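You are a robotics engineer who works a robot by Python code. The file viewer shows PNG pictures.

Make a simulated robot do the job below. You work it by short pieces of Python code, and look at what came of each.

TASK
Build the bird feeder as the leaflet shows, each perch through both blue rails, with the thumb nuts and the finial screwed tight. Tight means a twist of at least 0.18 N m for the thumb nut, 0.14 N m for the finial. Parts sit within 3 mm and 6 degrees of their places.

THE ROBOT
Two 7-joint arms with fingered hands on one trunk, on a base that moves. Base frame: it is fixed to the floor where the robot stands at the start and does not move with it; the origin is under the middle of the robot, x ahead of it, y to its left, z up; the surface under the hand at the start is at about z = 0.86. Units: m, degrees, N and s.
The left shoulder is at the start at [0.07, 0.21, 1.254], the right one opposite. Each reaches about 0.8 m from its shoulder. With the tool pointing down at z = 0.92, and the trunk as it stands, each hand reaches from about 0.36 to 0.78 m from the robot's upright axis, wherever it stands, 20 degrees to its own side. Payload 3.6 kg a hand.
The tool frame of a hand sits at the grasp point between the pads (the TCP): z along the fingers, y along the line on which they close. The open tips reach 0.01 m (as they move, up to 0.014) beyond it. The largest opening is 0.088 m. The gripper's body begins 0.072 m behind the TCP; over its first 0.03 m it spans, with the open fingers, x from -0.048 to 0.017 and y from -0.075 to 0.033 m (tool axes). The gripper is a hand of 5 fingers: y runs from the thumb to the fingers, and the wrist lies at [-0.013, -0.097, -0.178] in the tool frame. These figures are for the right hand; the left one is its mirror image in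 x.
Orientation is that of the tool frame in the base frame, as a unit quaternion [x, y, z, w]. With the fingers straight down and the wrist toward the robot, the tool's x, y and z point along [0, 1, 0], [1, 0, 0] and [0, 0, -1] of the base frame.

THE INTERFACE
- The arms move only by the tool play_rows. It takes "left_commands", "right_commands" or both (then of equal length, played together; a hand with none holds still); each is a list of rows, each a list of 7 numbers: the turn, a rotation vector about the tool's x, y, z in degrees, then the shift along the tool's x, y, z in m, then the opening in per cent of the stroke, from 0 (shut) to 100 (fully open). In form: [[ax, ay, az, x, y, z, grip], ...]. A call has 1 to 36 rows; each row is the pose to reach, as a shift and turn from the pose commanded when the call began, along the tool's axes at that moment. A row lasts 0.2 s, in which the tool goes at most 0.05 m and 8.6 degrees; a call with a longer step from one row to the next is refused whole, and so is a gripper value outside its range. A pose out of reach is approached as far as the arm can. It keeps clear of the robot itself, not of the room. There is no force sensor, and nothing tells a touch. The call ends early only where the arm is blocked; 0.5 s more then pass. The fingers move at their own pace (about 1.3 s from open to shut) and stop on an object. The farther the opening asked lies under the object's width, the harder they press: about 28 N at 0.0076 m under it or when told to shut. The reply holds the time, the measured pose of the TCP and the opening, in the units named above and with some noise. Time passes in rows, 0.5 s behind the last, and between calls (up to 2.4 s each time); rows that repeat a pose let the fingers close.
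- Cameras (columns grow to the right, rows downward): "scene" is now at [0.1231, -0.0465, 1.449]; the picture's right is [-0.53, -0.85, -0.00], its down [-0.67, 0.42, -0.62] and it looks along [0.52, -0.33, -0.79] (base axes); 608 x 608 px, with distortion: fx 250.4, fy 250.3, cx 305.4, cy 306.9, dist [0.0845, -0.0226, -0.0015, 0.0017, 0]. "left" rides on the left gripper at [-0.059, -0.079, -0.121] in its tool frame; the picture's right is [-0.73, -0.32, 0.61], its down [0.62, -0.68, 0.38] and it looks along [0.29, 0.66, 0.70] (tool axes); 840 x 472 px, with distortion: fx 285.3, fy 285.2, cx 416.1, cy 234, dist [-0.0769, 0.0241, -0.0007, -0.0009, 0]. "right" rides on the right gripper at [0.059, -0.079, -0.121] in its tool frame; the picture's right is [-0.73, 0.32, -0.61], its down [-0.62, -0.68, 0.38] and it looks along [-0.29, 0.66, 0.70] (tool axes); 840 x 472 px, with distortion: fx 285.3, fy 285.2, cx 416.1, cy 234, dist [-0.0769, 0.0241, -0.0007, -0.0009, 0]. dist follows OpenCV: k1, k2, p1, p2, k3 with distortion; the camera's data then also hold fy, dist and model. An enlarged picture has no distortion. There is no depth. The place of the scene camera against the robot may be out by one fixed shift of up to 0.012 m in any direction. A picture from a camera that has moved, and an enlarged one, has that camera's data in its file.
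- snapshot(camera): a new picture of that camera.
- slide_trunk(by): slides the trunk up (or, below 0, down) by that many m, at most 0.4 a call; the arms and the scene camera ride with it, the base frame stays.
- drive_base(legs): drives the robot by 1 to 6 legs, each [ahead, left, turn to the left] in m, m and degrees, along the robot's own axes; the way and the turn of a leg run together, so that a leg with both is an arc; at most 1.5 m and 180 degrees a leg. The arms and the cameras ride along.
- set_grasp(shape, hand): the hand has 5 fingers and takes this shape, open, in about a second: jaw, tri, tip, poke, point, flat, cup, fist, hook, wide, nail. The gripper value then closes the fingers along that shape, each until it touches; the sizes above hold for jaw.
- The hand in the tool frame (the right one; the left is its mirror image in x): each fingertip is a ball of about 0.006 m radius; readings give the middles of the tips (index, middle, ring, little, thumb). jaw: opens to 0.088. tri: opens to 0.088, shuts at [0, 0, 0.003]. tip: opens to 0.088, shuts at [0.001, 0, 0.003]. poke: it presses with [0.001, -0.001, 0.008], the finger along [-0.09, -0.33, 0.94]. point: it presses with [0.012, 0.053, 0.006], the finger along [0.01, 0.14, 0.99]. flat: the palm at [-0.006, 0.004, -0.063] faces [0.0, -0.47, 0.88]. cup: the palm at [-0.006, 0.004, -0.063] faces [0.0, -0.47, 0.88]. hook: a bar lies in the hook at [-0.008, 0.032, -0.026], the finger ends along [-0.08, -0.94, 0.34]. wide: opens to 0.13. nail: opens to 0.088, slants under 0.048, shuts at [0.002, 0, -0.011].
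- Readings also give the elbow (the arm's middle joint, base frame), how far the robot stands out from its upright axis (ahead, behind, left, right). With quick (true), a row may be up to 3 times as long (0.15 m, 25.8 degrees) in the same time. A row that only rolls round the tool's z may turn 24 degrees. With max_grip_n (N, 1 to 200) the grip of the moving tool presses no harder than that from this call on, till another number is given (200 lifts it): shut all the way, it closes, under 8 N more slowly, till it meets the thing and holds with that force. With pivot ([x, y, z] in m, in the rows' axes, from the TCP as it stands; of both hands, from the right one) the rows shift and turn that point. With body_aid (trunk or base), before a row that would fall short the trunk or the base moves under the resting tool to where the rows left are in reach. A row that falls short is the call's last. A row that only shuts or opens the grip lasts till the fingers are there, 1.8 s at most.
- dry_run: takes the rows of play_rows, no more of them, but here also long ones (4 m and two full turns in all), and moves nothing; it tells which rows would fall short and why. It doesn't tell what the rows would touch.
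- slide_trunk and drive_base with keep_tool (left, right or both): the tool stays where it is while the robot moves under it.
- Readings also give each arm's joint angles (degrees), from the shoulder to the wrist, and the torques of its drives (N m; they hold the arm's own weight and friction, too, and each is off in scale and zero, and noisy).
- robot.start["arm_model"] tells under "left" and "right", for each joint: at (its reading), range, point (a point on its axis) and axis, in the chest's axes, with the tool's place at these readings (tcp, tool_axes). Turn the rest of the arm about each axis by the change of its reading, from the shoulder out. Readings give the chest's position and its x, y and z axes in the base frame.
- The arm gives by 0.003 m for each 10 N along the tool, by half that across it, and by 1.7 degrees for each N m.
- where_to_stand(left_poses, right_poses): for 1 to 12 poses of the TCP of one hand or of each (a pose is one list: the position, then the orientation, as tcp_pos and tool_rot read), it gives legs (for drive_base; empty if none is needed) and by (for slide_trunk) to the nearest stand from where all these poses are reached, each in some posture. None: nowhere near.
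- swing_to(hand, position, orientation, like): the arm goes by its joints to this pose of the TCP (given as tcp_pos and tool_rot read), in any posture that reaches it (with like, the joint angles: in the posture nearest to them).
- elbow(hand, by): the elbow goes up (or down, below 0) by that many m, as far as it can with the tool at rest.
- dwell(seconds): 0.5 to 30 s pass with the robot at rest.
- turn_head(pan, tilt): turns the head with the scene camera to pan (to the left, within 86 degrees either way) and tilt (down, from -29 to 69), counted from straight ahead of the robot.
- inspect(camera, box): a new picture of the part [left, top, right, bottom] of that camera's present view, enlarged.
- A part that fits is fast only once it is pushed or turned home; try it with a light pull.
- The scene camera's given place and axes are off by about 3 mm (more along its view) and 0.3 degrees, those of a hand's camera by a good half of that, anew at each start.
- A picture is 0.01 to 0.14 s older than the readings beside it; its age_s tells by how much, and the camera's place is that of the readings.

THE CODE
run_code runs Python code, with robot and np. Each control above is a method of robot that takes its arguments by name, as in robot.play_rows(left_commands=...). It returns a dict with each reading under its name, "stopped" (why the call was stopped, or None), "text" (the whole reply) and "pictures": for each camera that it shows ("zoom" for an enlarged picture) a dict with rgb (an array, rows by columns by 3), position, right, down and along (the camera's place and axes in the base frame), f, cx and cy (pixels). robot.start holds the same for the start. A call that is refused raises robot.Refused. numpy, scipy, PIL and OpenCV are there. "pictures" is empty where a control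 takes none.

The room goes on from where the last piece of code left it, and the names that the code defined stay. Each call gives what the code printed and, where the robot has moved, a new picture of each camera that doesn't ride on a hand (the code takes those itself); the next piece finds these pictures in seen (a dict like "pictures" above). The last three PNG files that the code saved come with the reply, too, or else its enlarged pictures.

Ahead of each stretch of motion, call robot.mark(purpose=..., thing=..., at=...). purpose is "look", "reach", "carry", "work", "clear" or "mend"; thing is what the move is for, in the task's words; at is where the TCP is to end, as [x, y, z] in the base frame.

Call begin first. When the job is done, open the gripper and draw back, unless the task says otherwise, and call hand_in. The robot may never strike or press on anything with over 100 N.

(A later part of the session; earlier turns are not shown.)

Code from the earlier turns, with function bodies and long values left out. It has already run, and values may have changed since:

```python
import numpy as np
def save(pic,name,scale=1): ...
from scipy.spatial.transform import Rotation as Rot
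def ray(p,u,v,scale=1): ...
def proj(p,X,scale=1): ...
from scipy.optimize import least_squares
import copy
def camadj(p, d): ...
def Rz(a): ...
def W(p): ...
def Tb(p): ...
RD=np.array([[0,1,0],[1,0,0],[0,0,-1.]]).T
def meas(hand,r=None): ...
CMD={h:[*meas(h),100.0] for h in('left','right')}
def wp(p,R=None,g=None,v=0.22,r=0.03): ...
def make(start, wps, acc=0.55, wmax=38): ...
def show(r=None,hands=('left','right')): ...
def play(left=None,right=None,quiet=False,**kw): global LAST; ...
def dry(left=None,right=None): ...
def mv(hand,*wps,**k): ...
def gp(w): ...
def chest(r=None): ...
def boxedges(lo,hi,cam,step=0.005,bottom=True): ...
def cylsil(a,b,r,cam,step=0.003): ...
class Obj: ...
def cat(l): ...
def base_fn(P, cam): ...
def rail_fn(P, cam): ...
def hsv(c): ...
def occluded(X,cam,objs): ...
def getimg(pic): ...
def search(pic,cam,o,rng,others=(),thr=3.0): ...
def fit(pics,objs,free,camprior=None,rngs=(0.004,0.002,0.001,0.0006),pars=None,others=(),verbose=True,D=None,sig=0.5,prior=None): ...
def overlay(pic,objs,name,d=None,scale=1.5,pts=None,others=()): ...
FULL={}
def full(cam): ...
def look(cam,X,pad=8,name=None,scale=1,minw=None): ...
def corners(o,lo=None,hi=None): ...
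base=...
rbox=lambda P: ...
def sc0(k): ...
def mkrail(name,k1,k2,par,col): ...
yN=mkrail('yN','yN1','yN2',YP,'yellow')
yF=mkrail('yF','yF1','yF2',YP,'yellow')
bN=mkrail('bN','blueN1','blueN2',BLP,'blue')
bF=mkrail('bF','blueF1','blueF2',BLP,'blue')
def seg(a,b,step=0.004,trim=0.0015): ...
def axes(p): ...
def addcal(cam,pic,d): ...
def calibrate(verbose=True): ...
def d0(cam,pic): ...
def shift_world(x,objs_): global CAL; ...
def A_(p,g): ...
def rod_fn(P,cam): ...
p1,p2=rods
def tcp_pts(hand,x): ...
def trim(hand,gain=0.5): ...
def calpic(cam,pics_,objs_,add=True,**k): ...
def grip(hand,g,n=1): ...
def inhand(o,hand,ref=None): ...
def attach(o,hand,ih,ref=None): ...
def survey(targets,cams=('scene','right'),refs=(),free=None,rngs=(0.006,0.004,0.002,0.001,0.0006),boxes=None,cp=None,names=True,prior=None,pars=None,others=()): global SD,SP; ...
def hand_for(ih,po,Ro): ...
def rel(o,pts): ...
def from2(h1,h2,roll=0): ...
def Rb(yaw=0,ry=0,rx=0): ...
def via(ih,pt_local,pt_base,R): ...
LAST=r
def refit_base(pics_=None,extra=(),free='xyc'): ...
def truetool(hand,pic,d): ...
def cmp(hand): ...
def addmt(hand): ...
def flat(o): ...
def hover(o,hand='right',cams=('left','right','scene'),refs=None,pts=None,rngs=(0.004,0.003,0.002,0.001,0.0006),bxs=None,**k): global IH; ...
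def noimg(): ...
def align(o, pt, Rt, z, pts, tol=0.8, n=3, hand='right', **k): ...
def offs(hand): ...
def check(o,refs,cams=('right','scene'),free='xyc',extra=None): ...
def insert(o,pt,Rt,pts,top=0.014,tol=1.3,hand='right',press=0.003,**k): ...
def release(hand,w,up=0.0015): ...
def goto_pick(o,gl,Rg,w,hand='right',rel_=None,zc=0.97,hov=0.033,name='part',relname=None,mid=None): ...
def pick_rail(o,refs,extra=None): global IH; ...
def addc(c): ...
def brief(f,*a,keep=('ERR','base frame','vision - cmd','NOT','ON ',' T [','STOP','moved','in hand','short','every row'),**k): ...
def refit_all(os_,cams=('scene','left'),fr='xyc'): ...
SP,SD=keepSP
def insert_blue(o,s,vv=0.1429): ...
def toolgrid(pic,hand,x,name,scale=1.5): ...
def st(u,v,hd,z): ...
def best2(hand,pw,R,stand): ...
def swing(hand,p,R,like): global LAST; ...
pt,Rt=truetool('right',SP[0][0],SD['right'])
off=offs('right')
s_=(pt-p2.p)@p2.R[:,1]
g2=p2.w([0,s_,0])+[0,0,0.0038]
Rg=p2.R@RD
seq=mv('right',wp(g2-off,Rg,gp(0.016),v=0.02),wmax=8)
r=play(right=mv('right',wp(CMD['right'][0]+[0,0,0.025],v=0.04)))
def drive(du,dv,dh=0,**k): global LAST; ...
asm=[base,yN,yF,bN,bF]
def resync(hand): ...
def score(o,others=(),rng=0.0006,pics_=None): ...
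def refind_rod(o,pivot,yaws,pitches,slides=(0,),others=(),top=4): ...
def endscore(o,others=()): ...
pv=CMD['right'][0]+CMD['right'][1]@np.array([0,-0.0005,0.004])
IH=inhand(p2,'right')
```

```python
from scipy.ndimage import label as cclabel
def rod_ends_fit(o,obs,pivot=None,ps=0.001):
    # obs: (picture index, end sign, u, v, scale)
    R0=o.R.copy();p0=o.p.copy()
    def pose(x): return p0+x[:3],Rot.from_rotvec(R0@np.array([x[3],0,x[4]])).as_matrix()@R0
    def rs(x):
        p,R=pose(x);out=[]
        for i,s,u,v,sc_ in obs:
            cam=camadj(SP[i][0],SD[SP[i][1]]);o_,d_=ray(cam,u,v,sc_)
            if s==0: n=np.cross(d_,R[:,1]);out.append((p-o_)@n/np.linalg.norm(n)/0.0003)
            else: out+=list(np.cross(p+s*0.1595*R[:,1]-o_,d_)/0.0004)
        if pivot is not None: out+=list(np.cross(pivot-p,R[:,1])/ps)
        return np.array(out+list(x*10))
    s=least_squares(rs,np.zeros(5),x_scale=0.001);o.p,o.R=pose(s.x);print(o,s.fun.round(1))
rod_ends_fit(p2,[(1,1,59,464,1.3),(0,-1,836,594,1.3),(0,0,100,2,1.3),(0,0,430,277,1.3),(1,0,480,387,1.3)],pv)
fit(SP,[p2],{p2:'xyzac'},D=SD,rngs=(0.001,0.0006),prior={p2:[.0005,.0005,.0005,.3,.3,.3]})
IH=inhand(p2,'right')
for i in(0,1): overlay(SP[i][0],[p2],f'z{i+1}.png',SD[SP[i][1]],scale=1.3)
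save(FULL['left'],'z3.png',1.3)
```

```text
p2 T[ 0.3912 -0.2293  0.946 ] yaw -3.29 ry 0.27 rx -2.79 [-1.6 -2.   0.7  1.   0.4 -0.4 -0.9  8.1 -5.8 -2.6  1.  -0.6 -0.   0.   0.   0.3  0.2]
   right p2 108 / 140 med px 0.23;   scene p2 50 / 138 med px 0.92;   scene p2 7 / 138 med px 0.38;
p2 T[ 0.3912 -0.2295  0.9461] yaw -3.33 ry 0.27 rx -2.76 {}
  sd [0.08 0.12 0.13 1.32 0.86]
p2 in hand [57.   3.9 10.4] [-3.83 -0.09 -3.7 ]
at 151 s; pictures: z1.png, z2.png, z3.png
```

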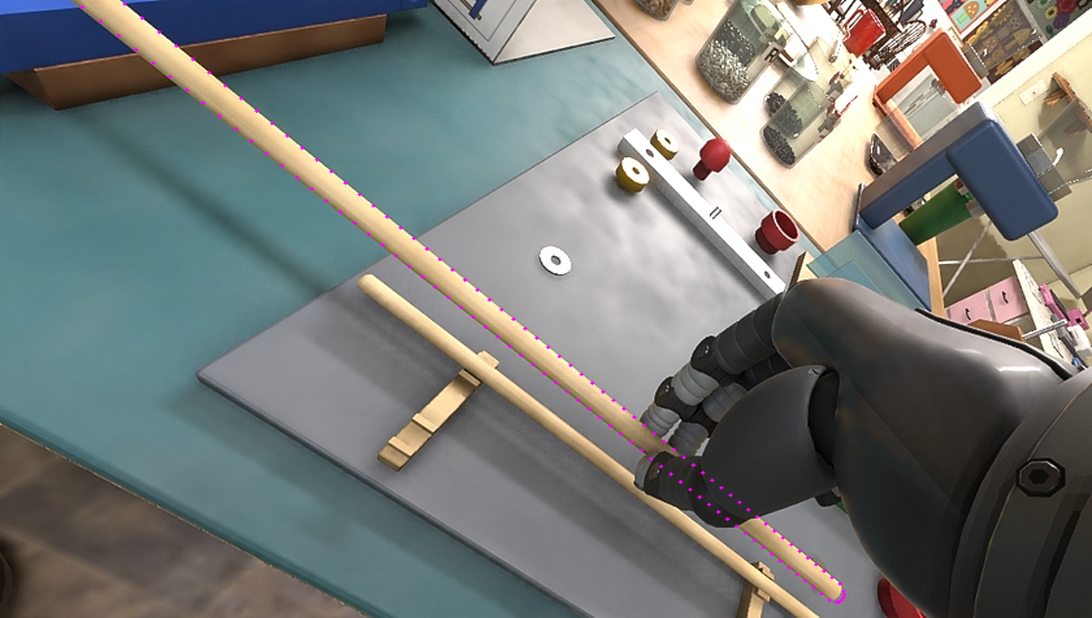

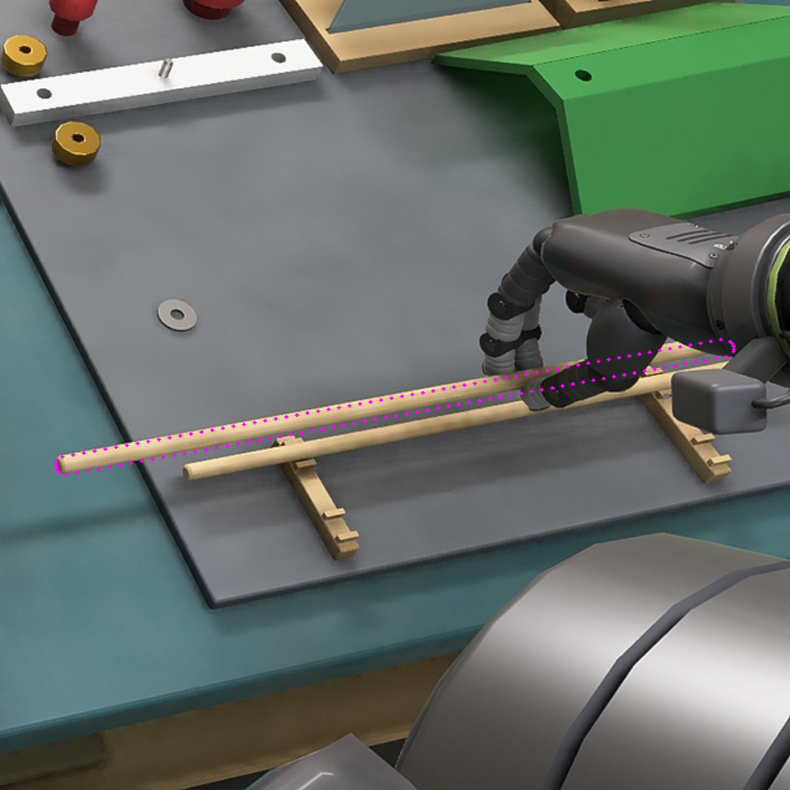

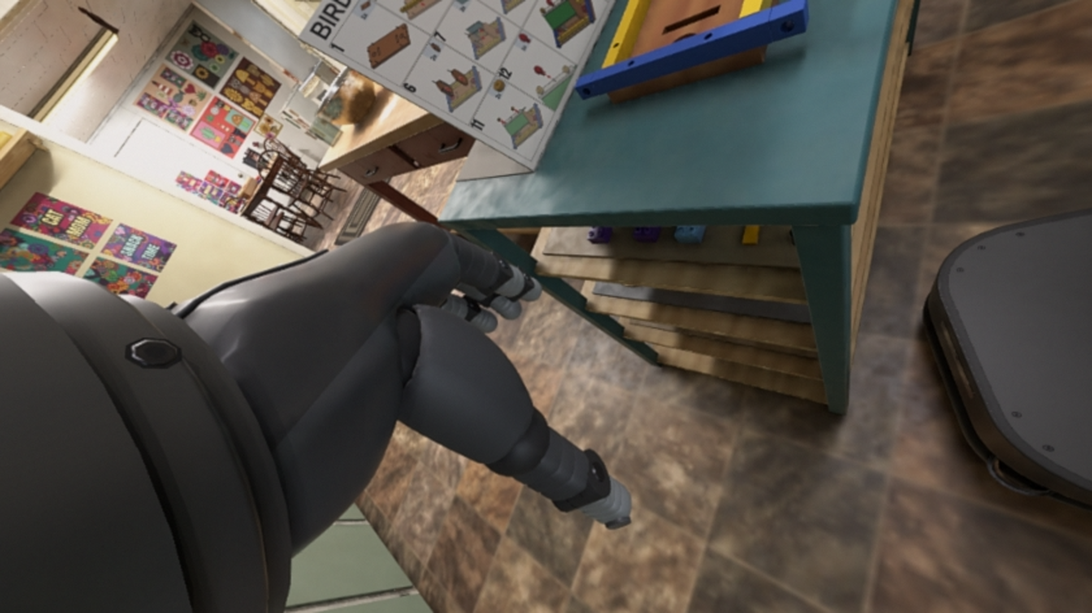

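```python
SD['right']=d0('right',SP[0][0]);resync('right');cmp('right')
pv=CMD['right'][0]+CMD['right'][1]@np.array([0,-0.0015,0.003])
rod_ends_fit(p2,[(1,1,59,464,1.3),(0,-1,836,594,1.3),(0,0,100,2,1.3),(0,0,430,277,1.3),(1,0,480,387,1.3)],pv)
fit(SP[:2],[p2],{p2:'xyzac'},{'right':(0.0007,0.1)},D=SD,rngs=(0.001,0.0006),prior={p2:[.0005,.0005,.0005,.3,.3,.3]})
IH=inhand(p2,'right');print(LAST['right_fingertips'])
for i in(1,): overlay(SP[i][0],[p2],f'z{i+1}.png',SD[SP[i][1]],scale=1.3)
z=look('right',tcp_pts('right',[[0.03,0,0],[-0.02,0,0],[0,0.025,0],[0,-0.025,0.01]]),name='z3.png',scale=1.3)
```

```text
right vision - cmd [0. 0. 0.] [0. 0. 0.]
right vision - read [-0.42  0.47  0.44] [-0.01 -0.07 -0.12]
p2 T[ 0.3908 -0.2272  0.9494] yaw -2.85 ry 0.29 rx -2.10 [-0.3 -0.4  0.2 -0.4 -0.4  0.5 -2.5  5.9 -2.1 -1.2  0.5  0.8  0.   0.   0.   0.1  0.1]
   right p2 102 / 140 med px 0.16;   scene p2 104 / 138 med px 0.29;
p2 T[ 0.3912 -0.2273  0.9497] yaw -2.69 ry 0.29 rx -2.09 {}
  cam right [-2.84 -0.36  1.69] [ 0.063 -0.157  0.038]
  sd [0.08 0.12 0.14 1.36 0.8  0.16 0.22 0.2  0.54 0.54 0.45]
p2 in hand [59.6  1.7  7.1] [-3.27  0.15 -3.03]
[[0.0073, 0.0069, 0.0028], [-0.0069, 0.0057, 0.0029], [-0.0204, -0.0042, -0.0545], [-0.0305, -0.0054, -0.0594], [0.0, -0.0105, 0.0016]]
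at 151 s; pictures: z2.png, z3.png
```

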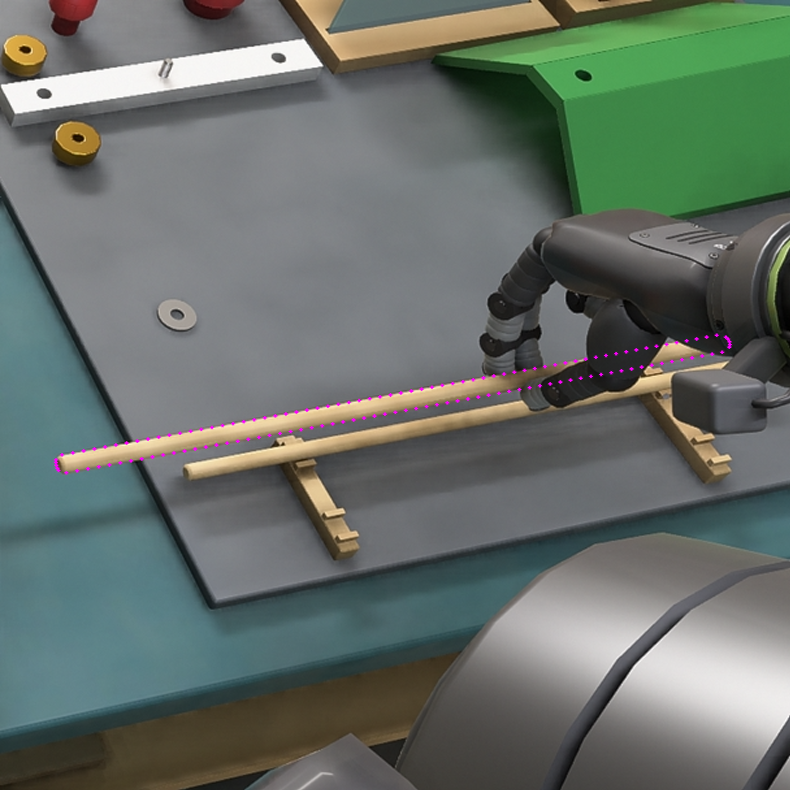

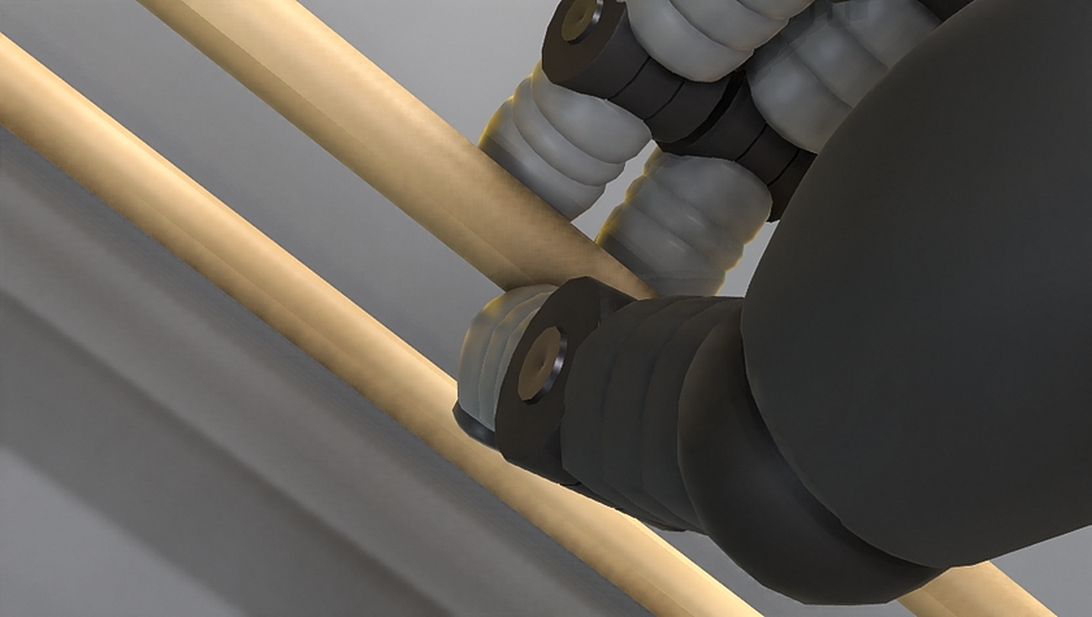

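```python
def rod_hand(tip,dirv,roll,hand='right'):
    # hand pose that puts the rod's right tip at tip, its tail along dirv; the hand rolled about the rod
    y=dirv/np.linalg.norm(dirv);x=np.cross(y,[0,0,1]);x/=np.linalg.norm(x);Ro=np.array([x,y,np.cross(x,y)]).T
    a=IH[1][:,1]                      # rod axis in the tool's axes
    ex=np.array([0,1.,0])-a*a[1];ex/=np.linalg.norm(ex);M=np.array([ex,a,np.cross(ex,a)]).T
    R=Ro@Rot.from_euler('y',roll,degrees=True).as_matrix()@M.T
    return tip+y*0.16-R@IH[0],R
def hole(o,front,side):
    # middle of a blue rail's cross hole on its left (+1) or right (-1) face
    return o.w([side*0.008,0.102 if front else -0.102,-0.01])
hA=hole(bN,True,1);hB=hole(bF,True,1);print(base.loc(hA),base.loc(hB))
vd=base.R[:,1]
pA,RA=rod_hand(hA+vd*0.012,vd,-20);print(Tb(pA),Tb(RA@np.array([-0.013,-0.097,-0.178])))
pM=np.array([*(pA-vd*0.17)[:2],0.955])
seq=mv('right',wp(pM,RA,r=0.05),wp([*pA[:2],0.945],RA,r=0.03),wp(pA,v=0.08),wp(pA-vd*0.09,v=0.1),acc=0.35)
print(len(seq));r=dry(right=seq)
```

```text
[-0.102   0.1508  0.01  ] [-0.1012 -0.1334  0.01  ]
[0.3824 0.3765 0.8925] [-0.1504 -0.0276  0.1337]
25
every row is in reach
right fingertips at the last pose, as now bent (base frame): [[0.463, 0.151, 0.893], [0.459, 0.138, 0.892], [0.426, 0.13, 0.942], [0.422, 0.121, 0.945], [0.446, 0.149, 0.887]]
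at 151 s; pictures: scene
```

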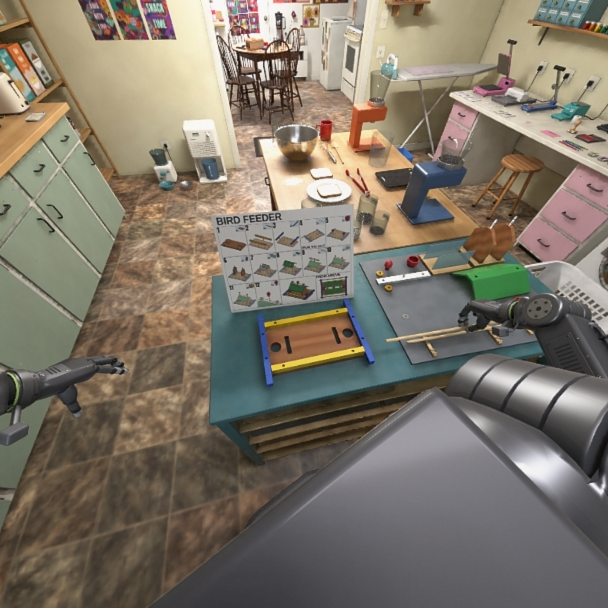

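```python
robot.mark(purpose='carry',thing='perch',at=pA.tolist())
pM=np.array([*(pA-vd*0.15)[:2],0.95])
r=play(right=mv('right',wp(pM,RA),acc=0.3));print(r['right_fingertips'])
def rod_survey(o,pivot,cams=('right','scene','left'),tipbox=None,yaws=np.arange(-4,4.1,1),pitches=np.arange(-6,3,1.0),slides=np.arange(-0.004,0.0041,0.001),names=True,others=()):
    global SP,SD
    SP=[];SD={}
    for c in cams:
        full(c)
        bxs=[np.vstack([corners(o)]+([corners(bN),corners(bF)] if c!='right' else [])) ]
        if tipbox is not None: bxs.append(tipbox)
        for b in bxs:
            b=b[(b-FULL[c]['position'])@FULL[c]['along']>0.02];z=look(c,b,pad=14 if c=='scene' else 25);SP.append((z,c))
        SD[c]=d0(c,z)
    cp={c:((0.0004,0.04) if c=='scene' else (0.0008,0.1)) for c in cams}
    SD=fit(SP,asm,{},cp,D=SD,rngs=(0.003,0.0015,0.0008),verbose=False,others=[o])
    if pivot is None: pv=truetool('right',[p for p,c in SP if c=='right'][0],SD['right']);pivot=pv[0]+pv[1]@np.array([0,-0.0015,0.0035])
    refind_rod(o,pivot,yaws,pitches,slides,others=asm+list(others))
    if names:
        idx=[i for i in range(len(SP)) if tipbox is None or i%2==1]
        for j,i in enumerate(idx[:3]): overlay(SP[i][0],[o]+asm,f'z{j+1}.png',SD[SP[i][1]],scale=1.3)
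attach(p2,'right',IH)
rod_survey(p2,None);IH=inhand(p2,'right');inhand(p2,'right',cmp('right'));
```

```text
t 155.0 stopped: None
  right T [0.3821 0.2254 0.9499] err mm [-0.  -1.1 -0.1] deg [-0.01  0.16  0.3 ] open 0.0037 q [-22.4, 12.4, -28.6, 129.0, -41.7, -62.8, 51.9] tq [0.8, 0.33, 0.18, 4.87, -0.26, 0.36, 0.09]
[[0.0077, 0.0063, 0.0027], [-0.0063, 0.0071, 0.0044], [-0.0204, -0.0042, -0.0545], [-0.0305, -0.0054, -0.0594], [0.0, -0.0105, 0.0016]]
p2 T[0.3761 0.2862 0.9479] yaw 4.23 ry -19.73 rx 0.74 score 254 ends 18.7
p2 in hand [59.9 -3.   3. ] [ 0.81  0.27 -0.81]
right vision - cmd [-0.12 -1.76  1.  ] [ 0.05 -0.01  0.3 ]
right vision - read [-0.1  -0.65  1.1 ] [ 0.07 -0.17  0.  ]
p2 in hand [61.7 -2.9  4.3] [ 0.55  0.28 -0.96]
at 155 s; pictures: scene, z1.png, z2.png, z3.png
```

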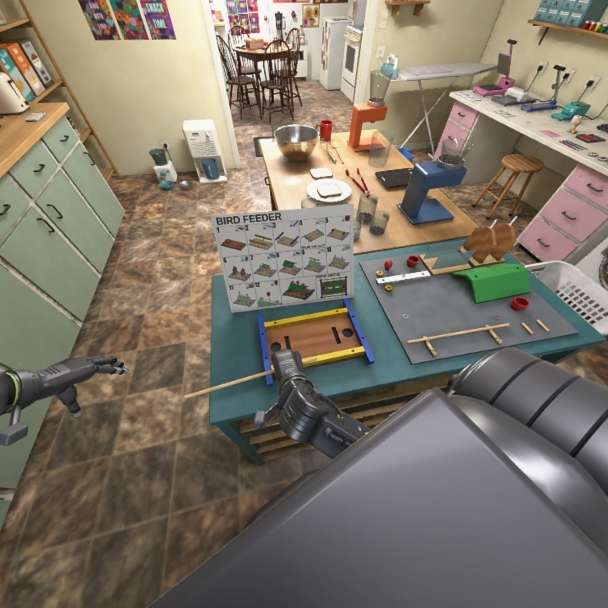

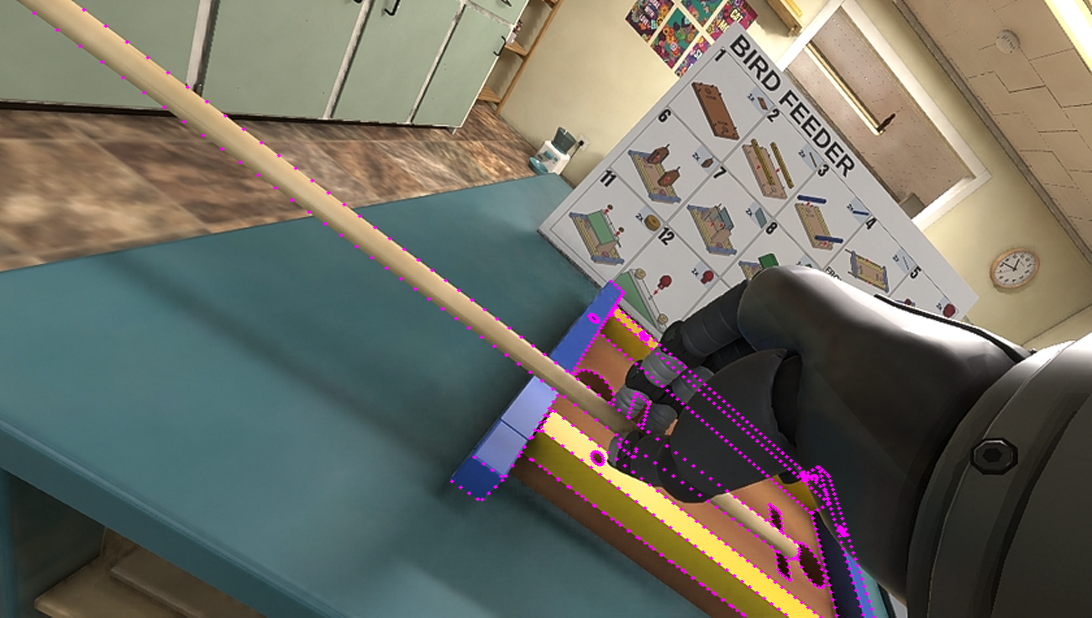

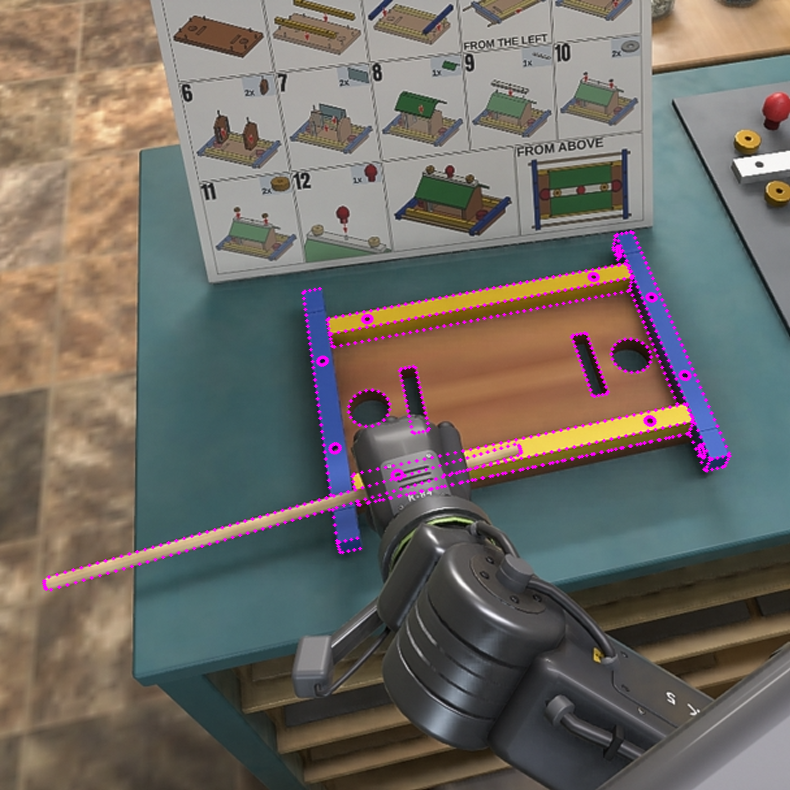

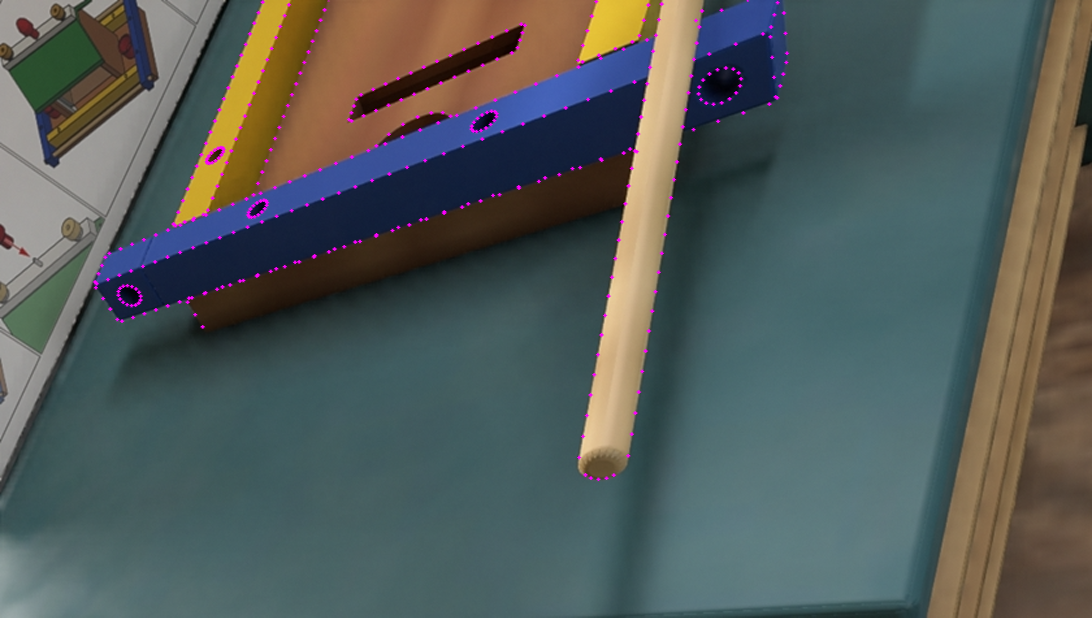

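```python
pA,RA=rod_hand(hA+vd*0.007,vd,-20)
r=play(right=mv('right',wp([*(pA+vd*0.012)[:2],0.945],RA,v=0.15,r=0.02),wp(pA+vd*0.008+[0,0,0.004],v=0.08,r=0.004),wp(pA,v=0.03),acc=0.3));print(r['right_fingertips'])
def tipbox(h): return h+np.array([[a,b,c] for a in(-.025,.025) for b in(-.03,.03) for c in(-.012,.012)])@base.R.T
def tiperr(o,h):
    e=(o.w([0,-0.16,0])-h)@base.R*1000;d=np.degrees(o.R[:,1]@base.R);print('TIP vs hole mm',e.round(2),'tail dir deg u,z',d[[0,2]].round(2));return e
attach(p2,'right',IH)
rod_survey(p2,None,tipbox=tipbox(hA));IH=inhand(p2,'right');inhand(p2,'right',cmp('right'));e=tiperr(p2,hA)
```

```text
t 157.9 stopped: None
  right T [0.3816 0.3707 0.8909] err mm [-1.8 -0.7 -0.2] deg [0.06 0.02 0.18] open 0.0037 q [-1.4, -1.6, -48.0, 95.1, -55.4, -73.5, 73.4] tq [5.82, -7.0, -0.12, 4.76, -0.42, 0.19, -0.02]
[[0.0077, 0.0063, 0.0027], [-0.0063, 0.0071, 0.0044], [-0.0204, -0.0042, -0.0545], [-0.0305, -0.0054, -0.0594], [0.0, -0.0105, 0.0016]]
p2 T[0.3825 0.4328 0.8862] yaw -0.03 ry -19.75 rx -1.69 score 336 ends 24.5
p2 in hand [61.3 -3.5  5.1] [ 0.88  0.27 -2.48]
right vision - cmd [ 0.02 -0.81  0.33] [0.01 0.12 0.16]
right vision - read [ 1.8  -0.11  0.49] [-0.05  0.1  -0.02]
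p2 in hand [62.1 -3.5  5.5] [ 0.73  0.15 -2.54]
TIP vs hole mm [-1.12  8.44  2.37] tail dir deg u,z [ 0.5  -1.59]
at 158 s; pictures: scene, z1.png, z2.png, z3.png
```

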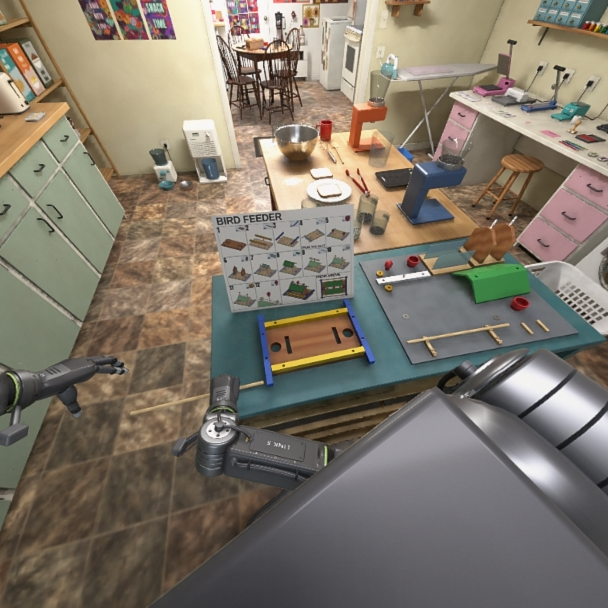

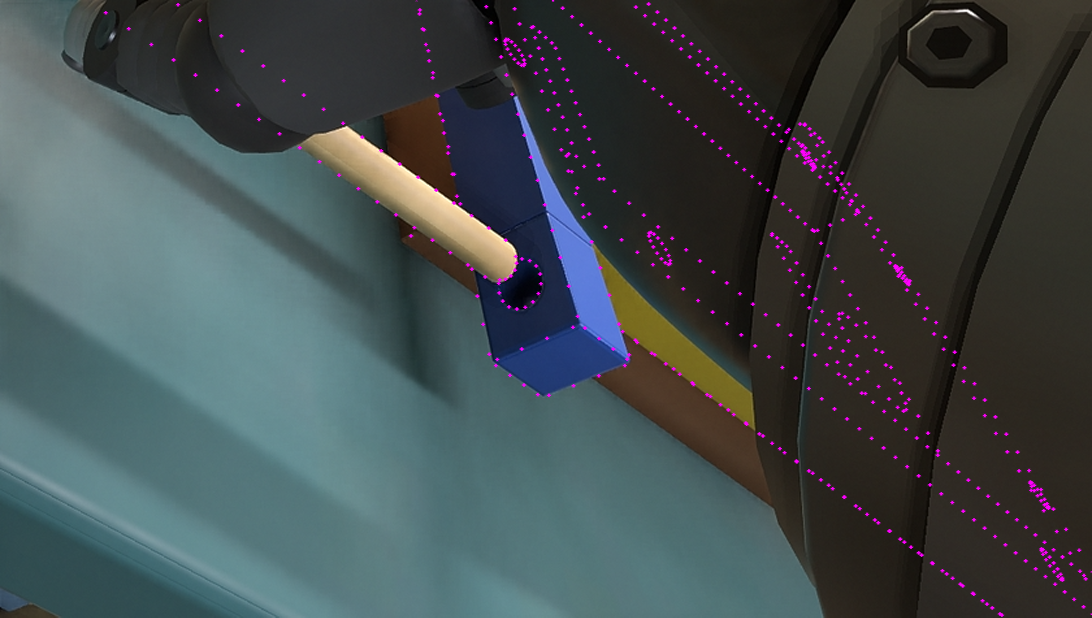

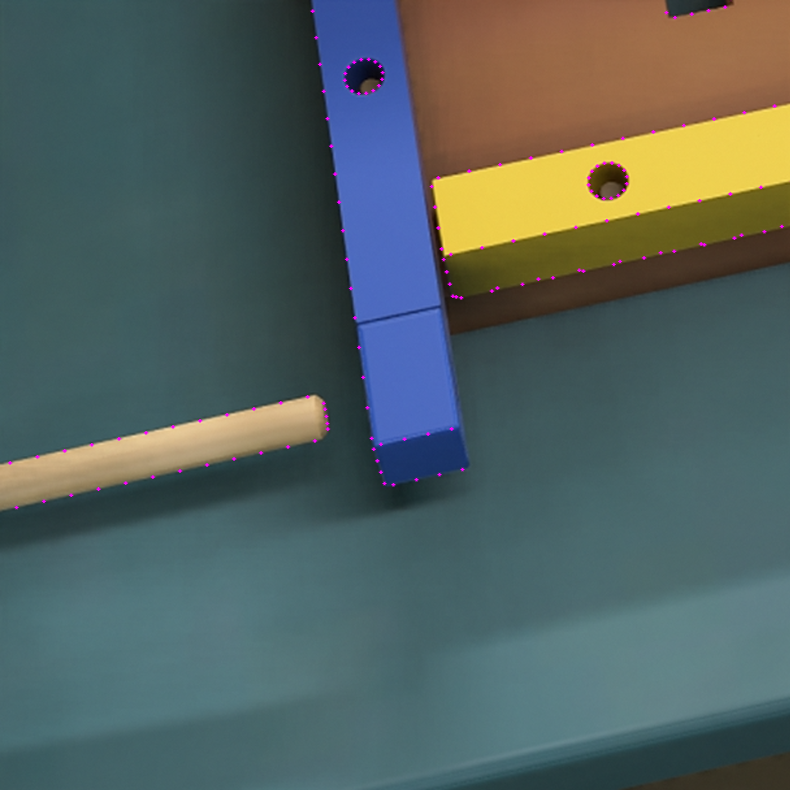

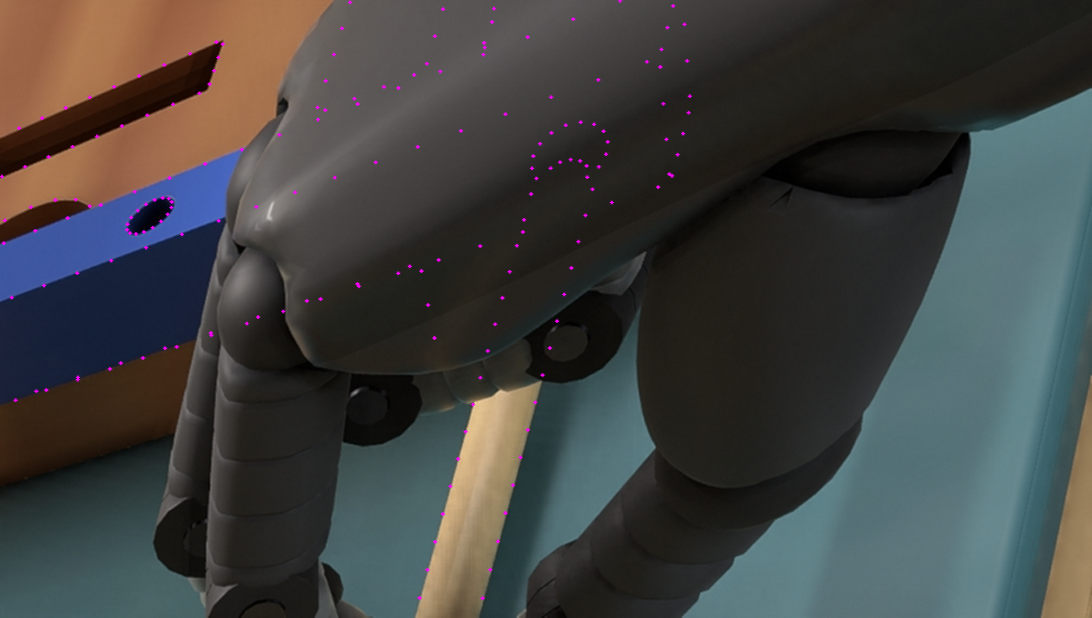

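```python
def bv(x): return base.R@np.array(x,float)
robot.mark(purpose='work',thing='perch',at=(CMD['right'][0]-vd*0.085).tolist())
p0=CMD['right'][0]+bv([-e[0]/1000,0,-e[2]/1000-0.0006])
r=play(right=mv('right',wp(p0-vd*(e[1]/1000-0.003),v=0.02,r=0.001),wp(p0-vd*(e[1]/1000+0.0035),v=0.015)))
attach(p2,'right',IH)
rod_survey(p2,None,tipbox=tipbox(hA),slides=np.arange(-0.002,0.0061,0.001));IH=inhand(p2,'right');inhand(p2,'right',cmp('right'));e=tiperr(p2,hA)
```

```text
t 159.1 stopped: None
  right T [0.3838 0.3573 0.888 ] err mm [-0.7 -2.1 -0.1] deg [0.06 0.02 0.18] open 0.0037 q [-2.4, 0.0, -47.4, 96.7, -54.9, -72.9, 73.3] tq [5.28, -5.25, -0.39, 5.08, -0.43, 0.16, 0.04]
p2 T[0.3836 0.425  0.8831] yaw -0.08 ry -19.75 rx -1.87 score 319 ends 12.7
p2 in hand [65.4 -3.6  5.2] [ 0.83  0.27 -2.67]
right vision - cmd [-1.3   0.55  1.43] [0.01 0.14 0.2 ]
right vision - read [-0.55  2.63  1.52] [-0.04  0.12  0.02]
p2 in hand [64.9 -2.6  7.1] [ 0.65  0.13 -2.75]
TIP vs hole mm [-0.31  0.67 -0.2 ] tail dir deg u,z [ 0.61 -1.76]
at 159 s; pictures: scene, z1.png, z2.png, z3.png
```

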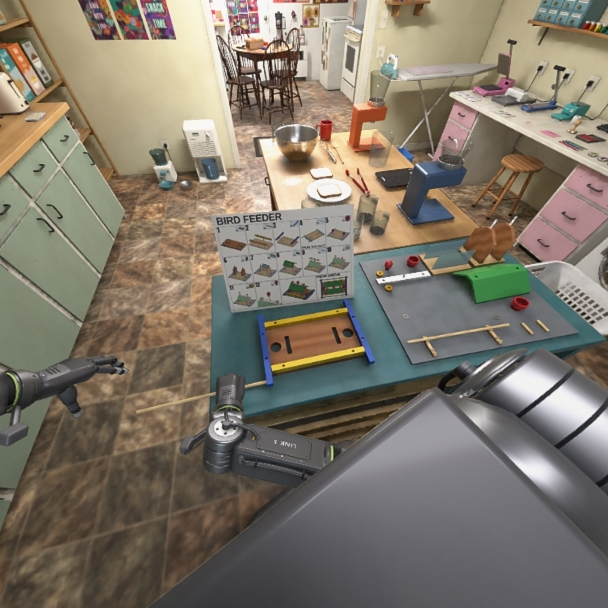

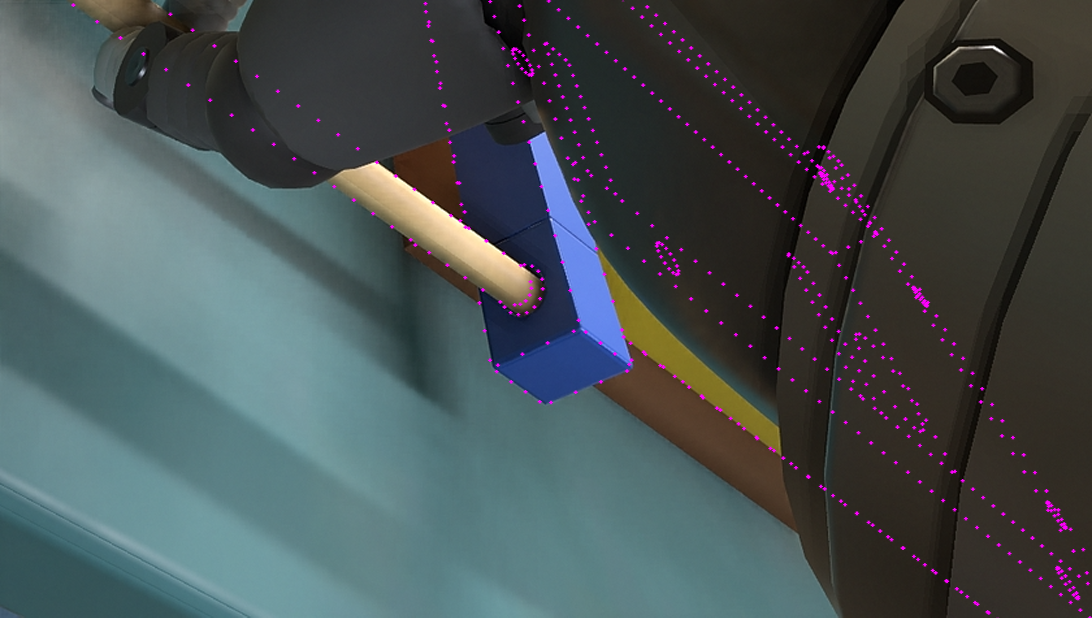

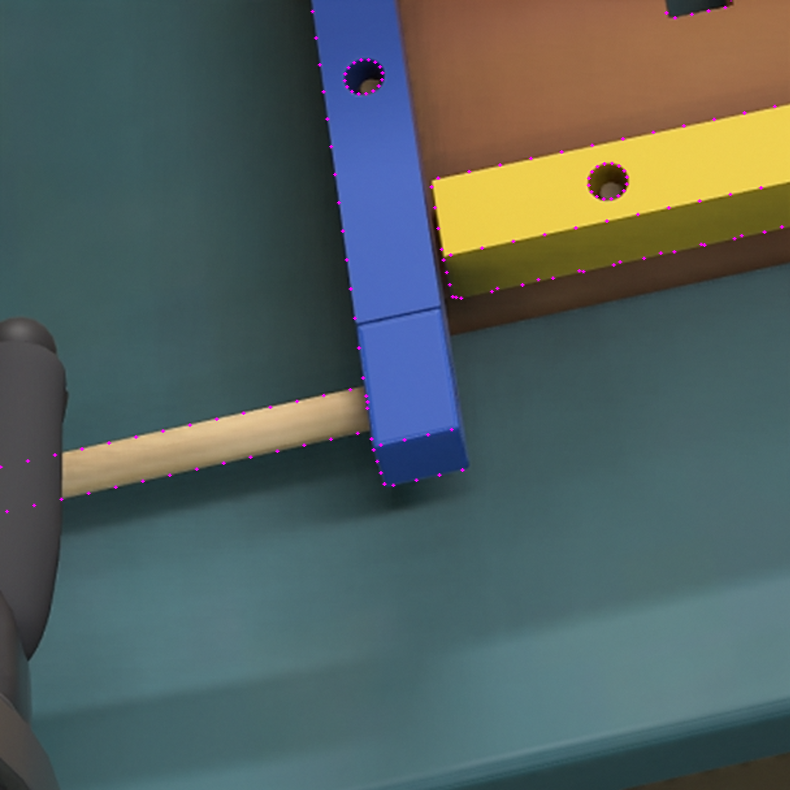

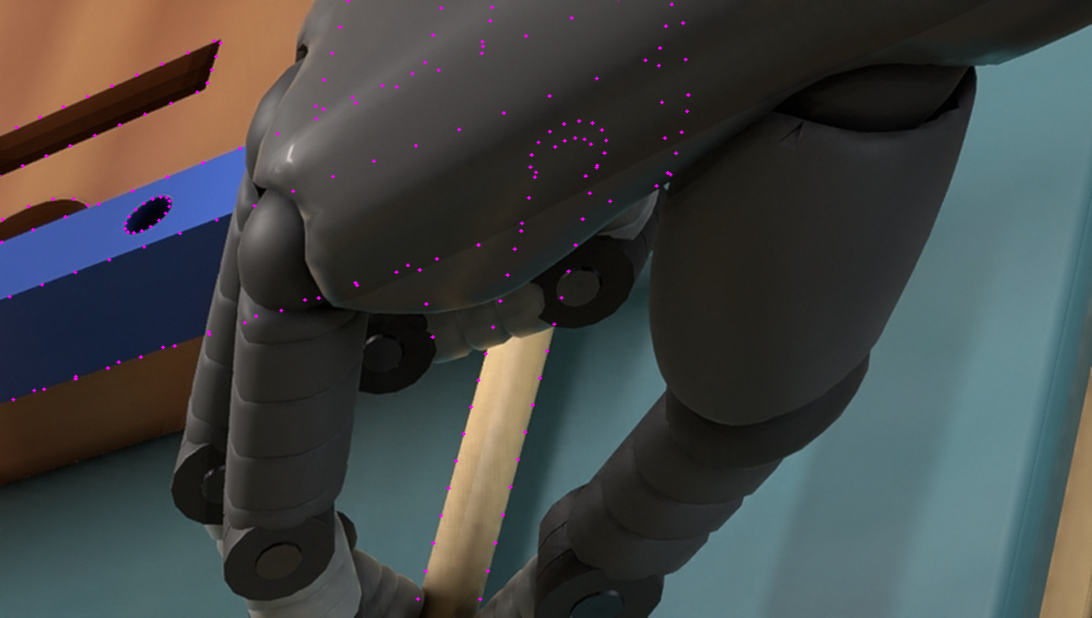

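```python
IH=(np.array([0.0615,IH[0][1],IH[0][2]]),IH[1])
pE,RE=rod_hand(hA-vd*0.0805,vd,-20);print((pE-hA)@base.R,(CMD['right'][0]-hA)@base.R)
r=play(right=mv('right',wp(CMD['right'][0]-vd*0.012+[0,0,0.0004],v=0.025,r=0.0),wp(pE,RE,v=0.05)));print(r['right_fingertips'])
attach(p2,'right',IH)
rod_survey(p2,None,tipbox=tipbox(hA-vd*0.06));IH=inhand(p2,'right');inhand(p2,'right',cmp('right'));e=tiperr(p2,hA)
```

```text
[0.0017 0.0178 0.0031] [ 0.0024  0.095  -0.0002]
t 161.9 stopped: None
  right T [0.3838 0.2816 0.8919] err mm [ 0.2 -0.6  0.5] deg [-0.1  -0.19  0.18] open 0.0037 q [-9.4, 12.9, -43.6, 110.3, -49.8, -69.7, 73.6] tq [3.58, -1.37, 0.07, 4.98, -0.37, 0.18, 0.07]
[[0.0077, 0.0063, 0.0027], [-0.0074, 0.0061, 0.0032], [-0.0204, -0.0042, -0.0545], [-0.0305, -0.0054, -0.0594], [0.0, -0.0105, 0.0016]]
p2 T[0.385  0.3436 0.8882] yaw -1.57 ry -19.79 rx -0.69 score 346 ends 28.6
p2 in hand [61.2 -0.9  6.3] [-0.55  0.18 -3.86]
right vision - cmd [-0.04 -0.5   1.95] [ 0.09 -0.13  0.16]
right vision - read [-0.21  0.09  1.43] [ 0.2   0.06 -0.02]
p2 in hand [61.6 -1.4  8.3] [-0.67  0.3  -4.01]
TIP vs hole mm [ -1.83 -80.7    1.75] tail dir deg u,z [ 1.7  -0.65]
at 162 s; pictures: scene, z1.png, z2.png, z3.png
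```

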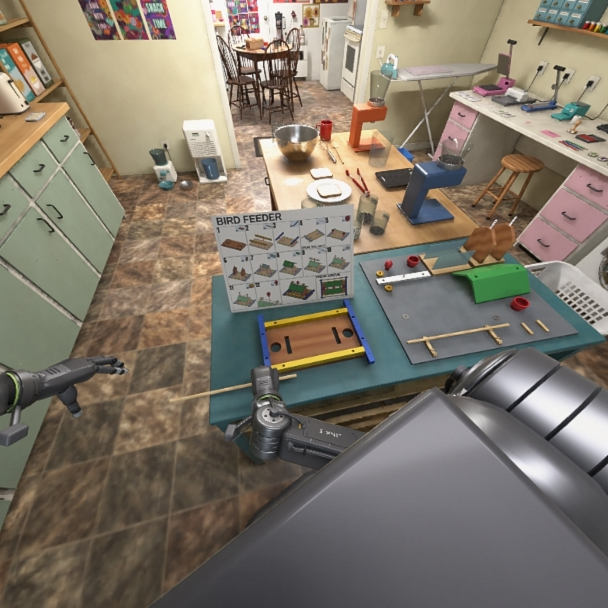

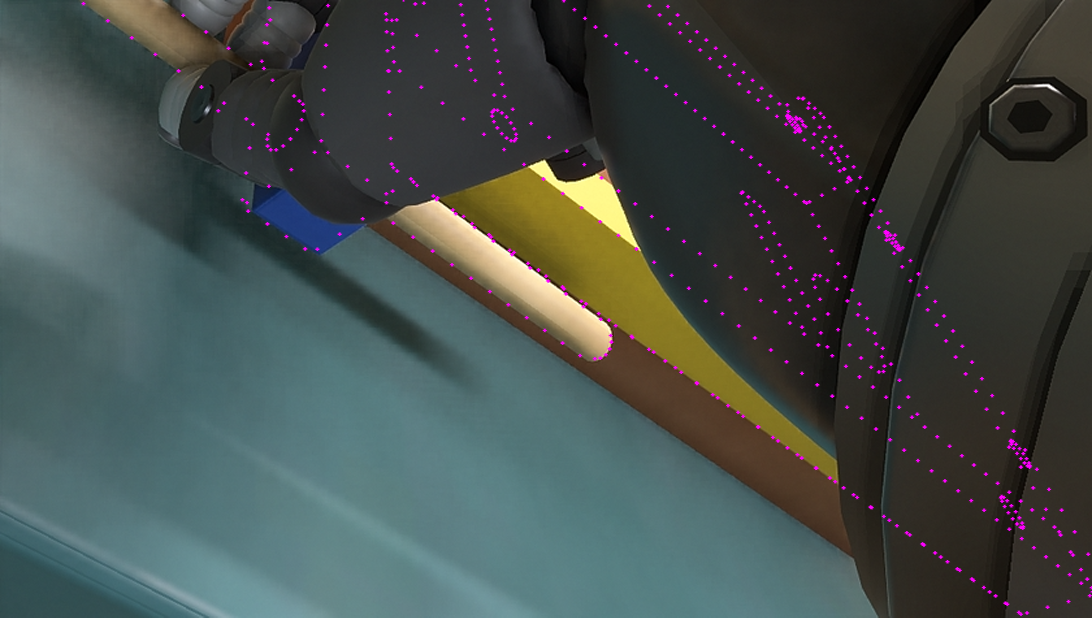

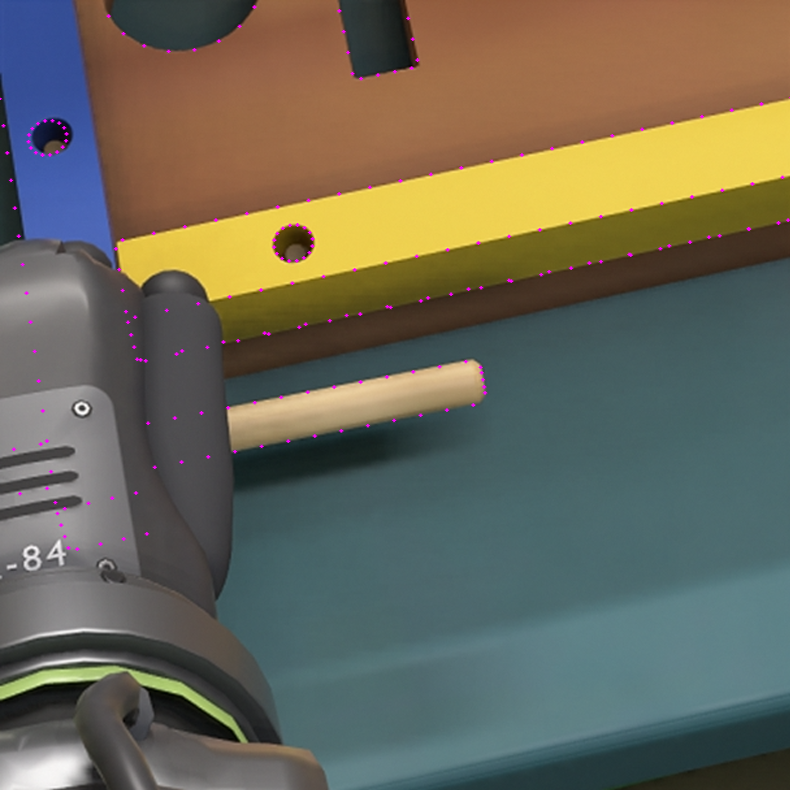

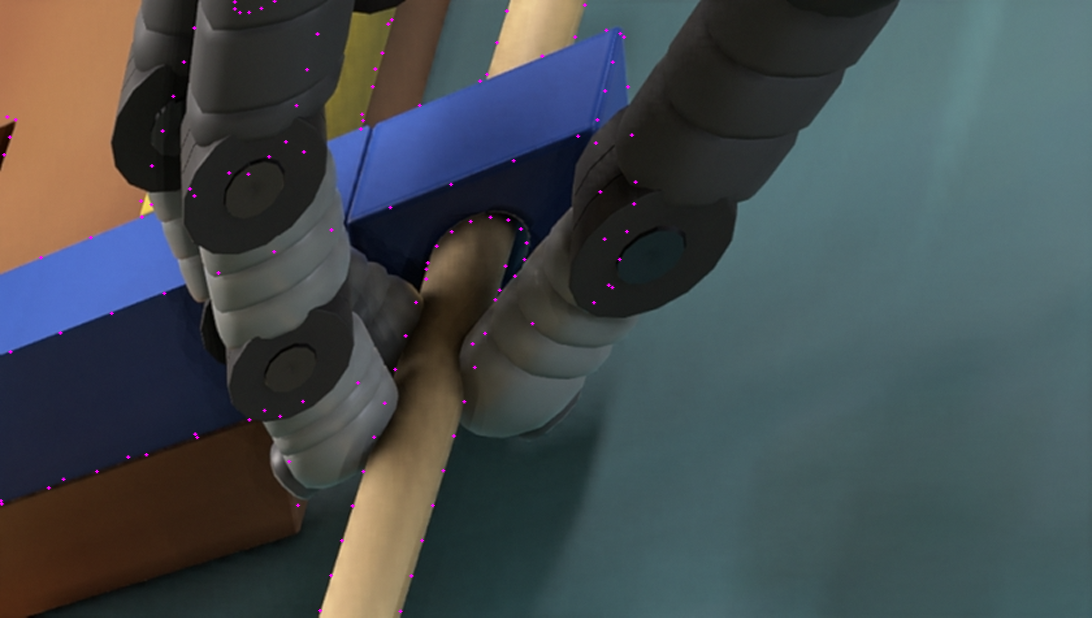

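```python
p0,R0=CMD['right'][:2]
RG=base.R@Rot.from_euler('y',-25,degrees=True).as_matrix()@RD
hI=hole(bN,True,-1)
robot.mark(purpose='reach',thing='perch',at=(hI-vd*0.02+[0,0,0.004]).tolist())
seq=[(p0-[0,0,0.001],R0,gp(0.009)),(p0-[0,0,0.001],R0,gp(0.017)),(p0,R0,gp(0.017))]
ph=hI-vd*0.02+bv([-0.002,0,0.027])
seq+=make(seq[-1],[wp(p0+bv([-0.002,0,0.027]),v=0.08,r=0.01),wp(ph,RG,v=0.08)])
r=dry(right=seq)
if 'every row' in r['text']:
    r=play(right=seq)
    def refit_rails():
        global SD
        SD=fit(SP,asm,{base:'xyc',bN:'xyzabc',bF:'xyzabc',yN:'xyc',yF:'xyc'},{c:((0.0003,0.03) if c=='scene' else (0.0008,0.1)) for c in SD},D={c:d0(c,[p for p,g in SP if g==c][0]) for c in SD},rngs=(0.002,0.001,0.0006),verbose=False,prior={o:[.002,.002,.001,2,2,2] for o in(bN,bF)})
        for o in asm[1:]: print(o.name,'in base frame',(base.loc(o.p)*1000).round(2),Rot.from_matrix(base.R.T@o.R).as_euler('ZYX',degrees=True).round(2))
        print(base)
    rod_survey(p2,hA-vd*0.008,tipbox=tipbox(hA-vd*0.05),pitches=np.arange(-9,1,1.0),slides=np.arange(-0.006,0.0061,0.001));refit_rails();inhand(p2,'right',cmp('right'));e=tiperr(p2,hA)
```

```text
every row is in reach
right fingertips at the last pose, as now bent (base frame): [[0.443, 0.097, 0.916], [0.437, 0.083, 0.914], [0.401, 0.081, 0.963], [0.395, 0.072, 0.967], [0.425, 0.095, 0.909]]
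t 165.3 stopped: None
  right T [0.3801 0.2281 0.9154] err mm [ 0.3 -0.3  0.1] deg [0.16 0.02 0.22] open 0.0159 q [-17.3, 18.4, -39.2, 119.2, -54.7, -67.4, 72.1] tq [1.46, 0.96, 0.29, 4.44, -0.43, 0.2, 0.08]
p2 T[0.3884 0.3433 0.8754] yaw -0.98 ry -19.78 rx -9.14 score 306 ends 11.7
yN in base frame [73.15  0.86 20.  ] [0.01 0.   0.  ]
yF in base frame [-72.16  -0.01  20.  ] [0.21 0.   0.  ]
bN in base frame [ -0.01 143.2   20.45] [90.13  2.67  0.13]
bF in base frame [   1.27 -141.19   19.92] [89.91  0.13  0.17]
base T[0.4833 0.1128 0.8783] yaw -0.12 ry 0.00 rx 0.00
right vision - cmd [-0.33 -1.32  0.95] [ 0.16 -0.02  0.22]
right vision - read [-0.61 -1.    0.81] [-0.   -0.04  0.01]
p2 in hand [116.1  -9.1  41.2] [-0.98  5.24 -9.75]
TIP vs hole mm [ -4.67 -78.88  11.03] tail dir deg u,z [ 3.93 -8.56]
at 165 s; pictures: scene, z1.png, z2.png, z3.png
```

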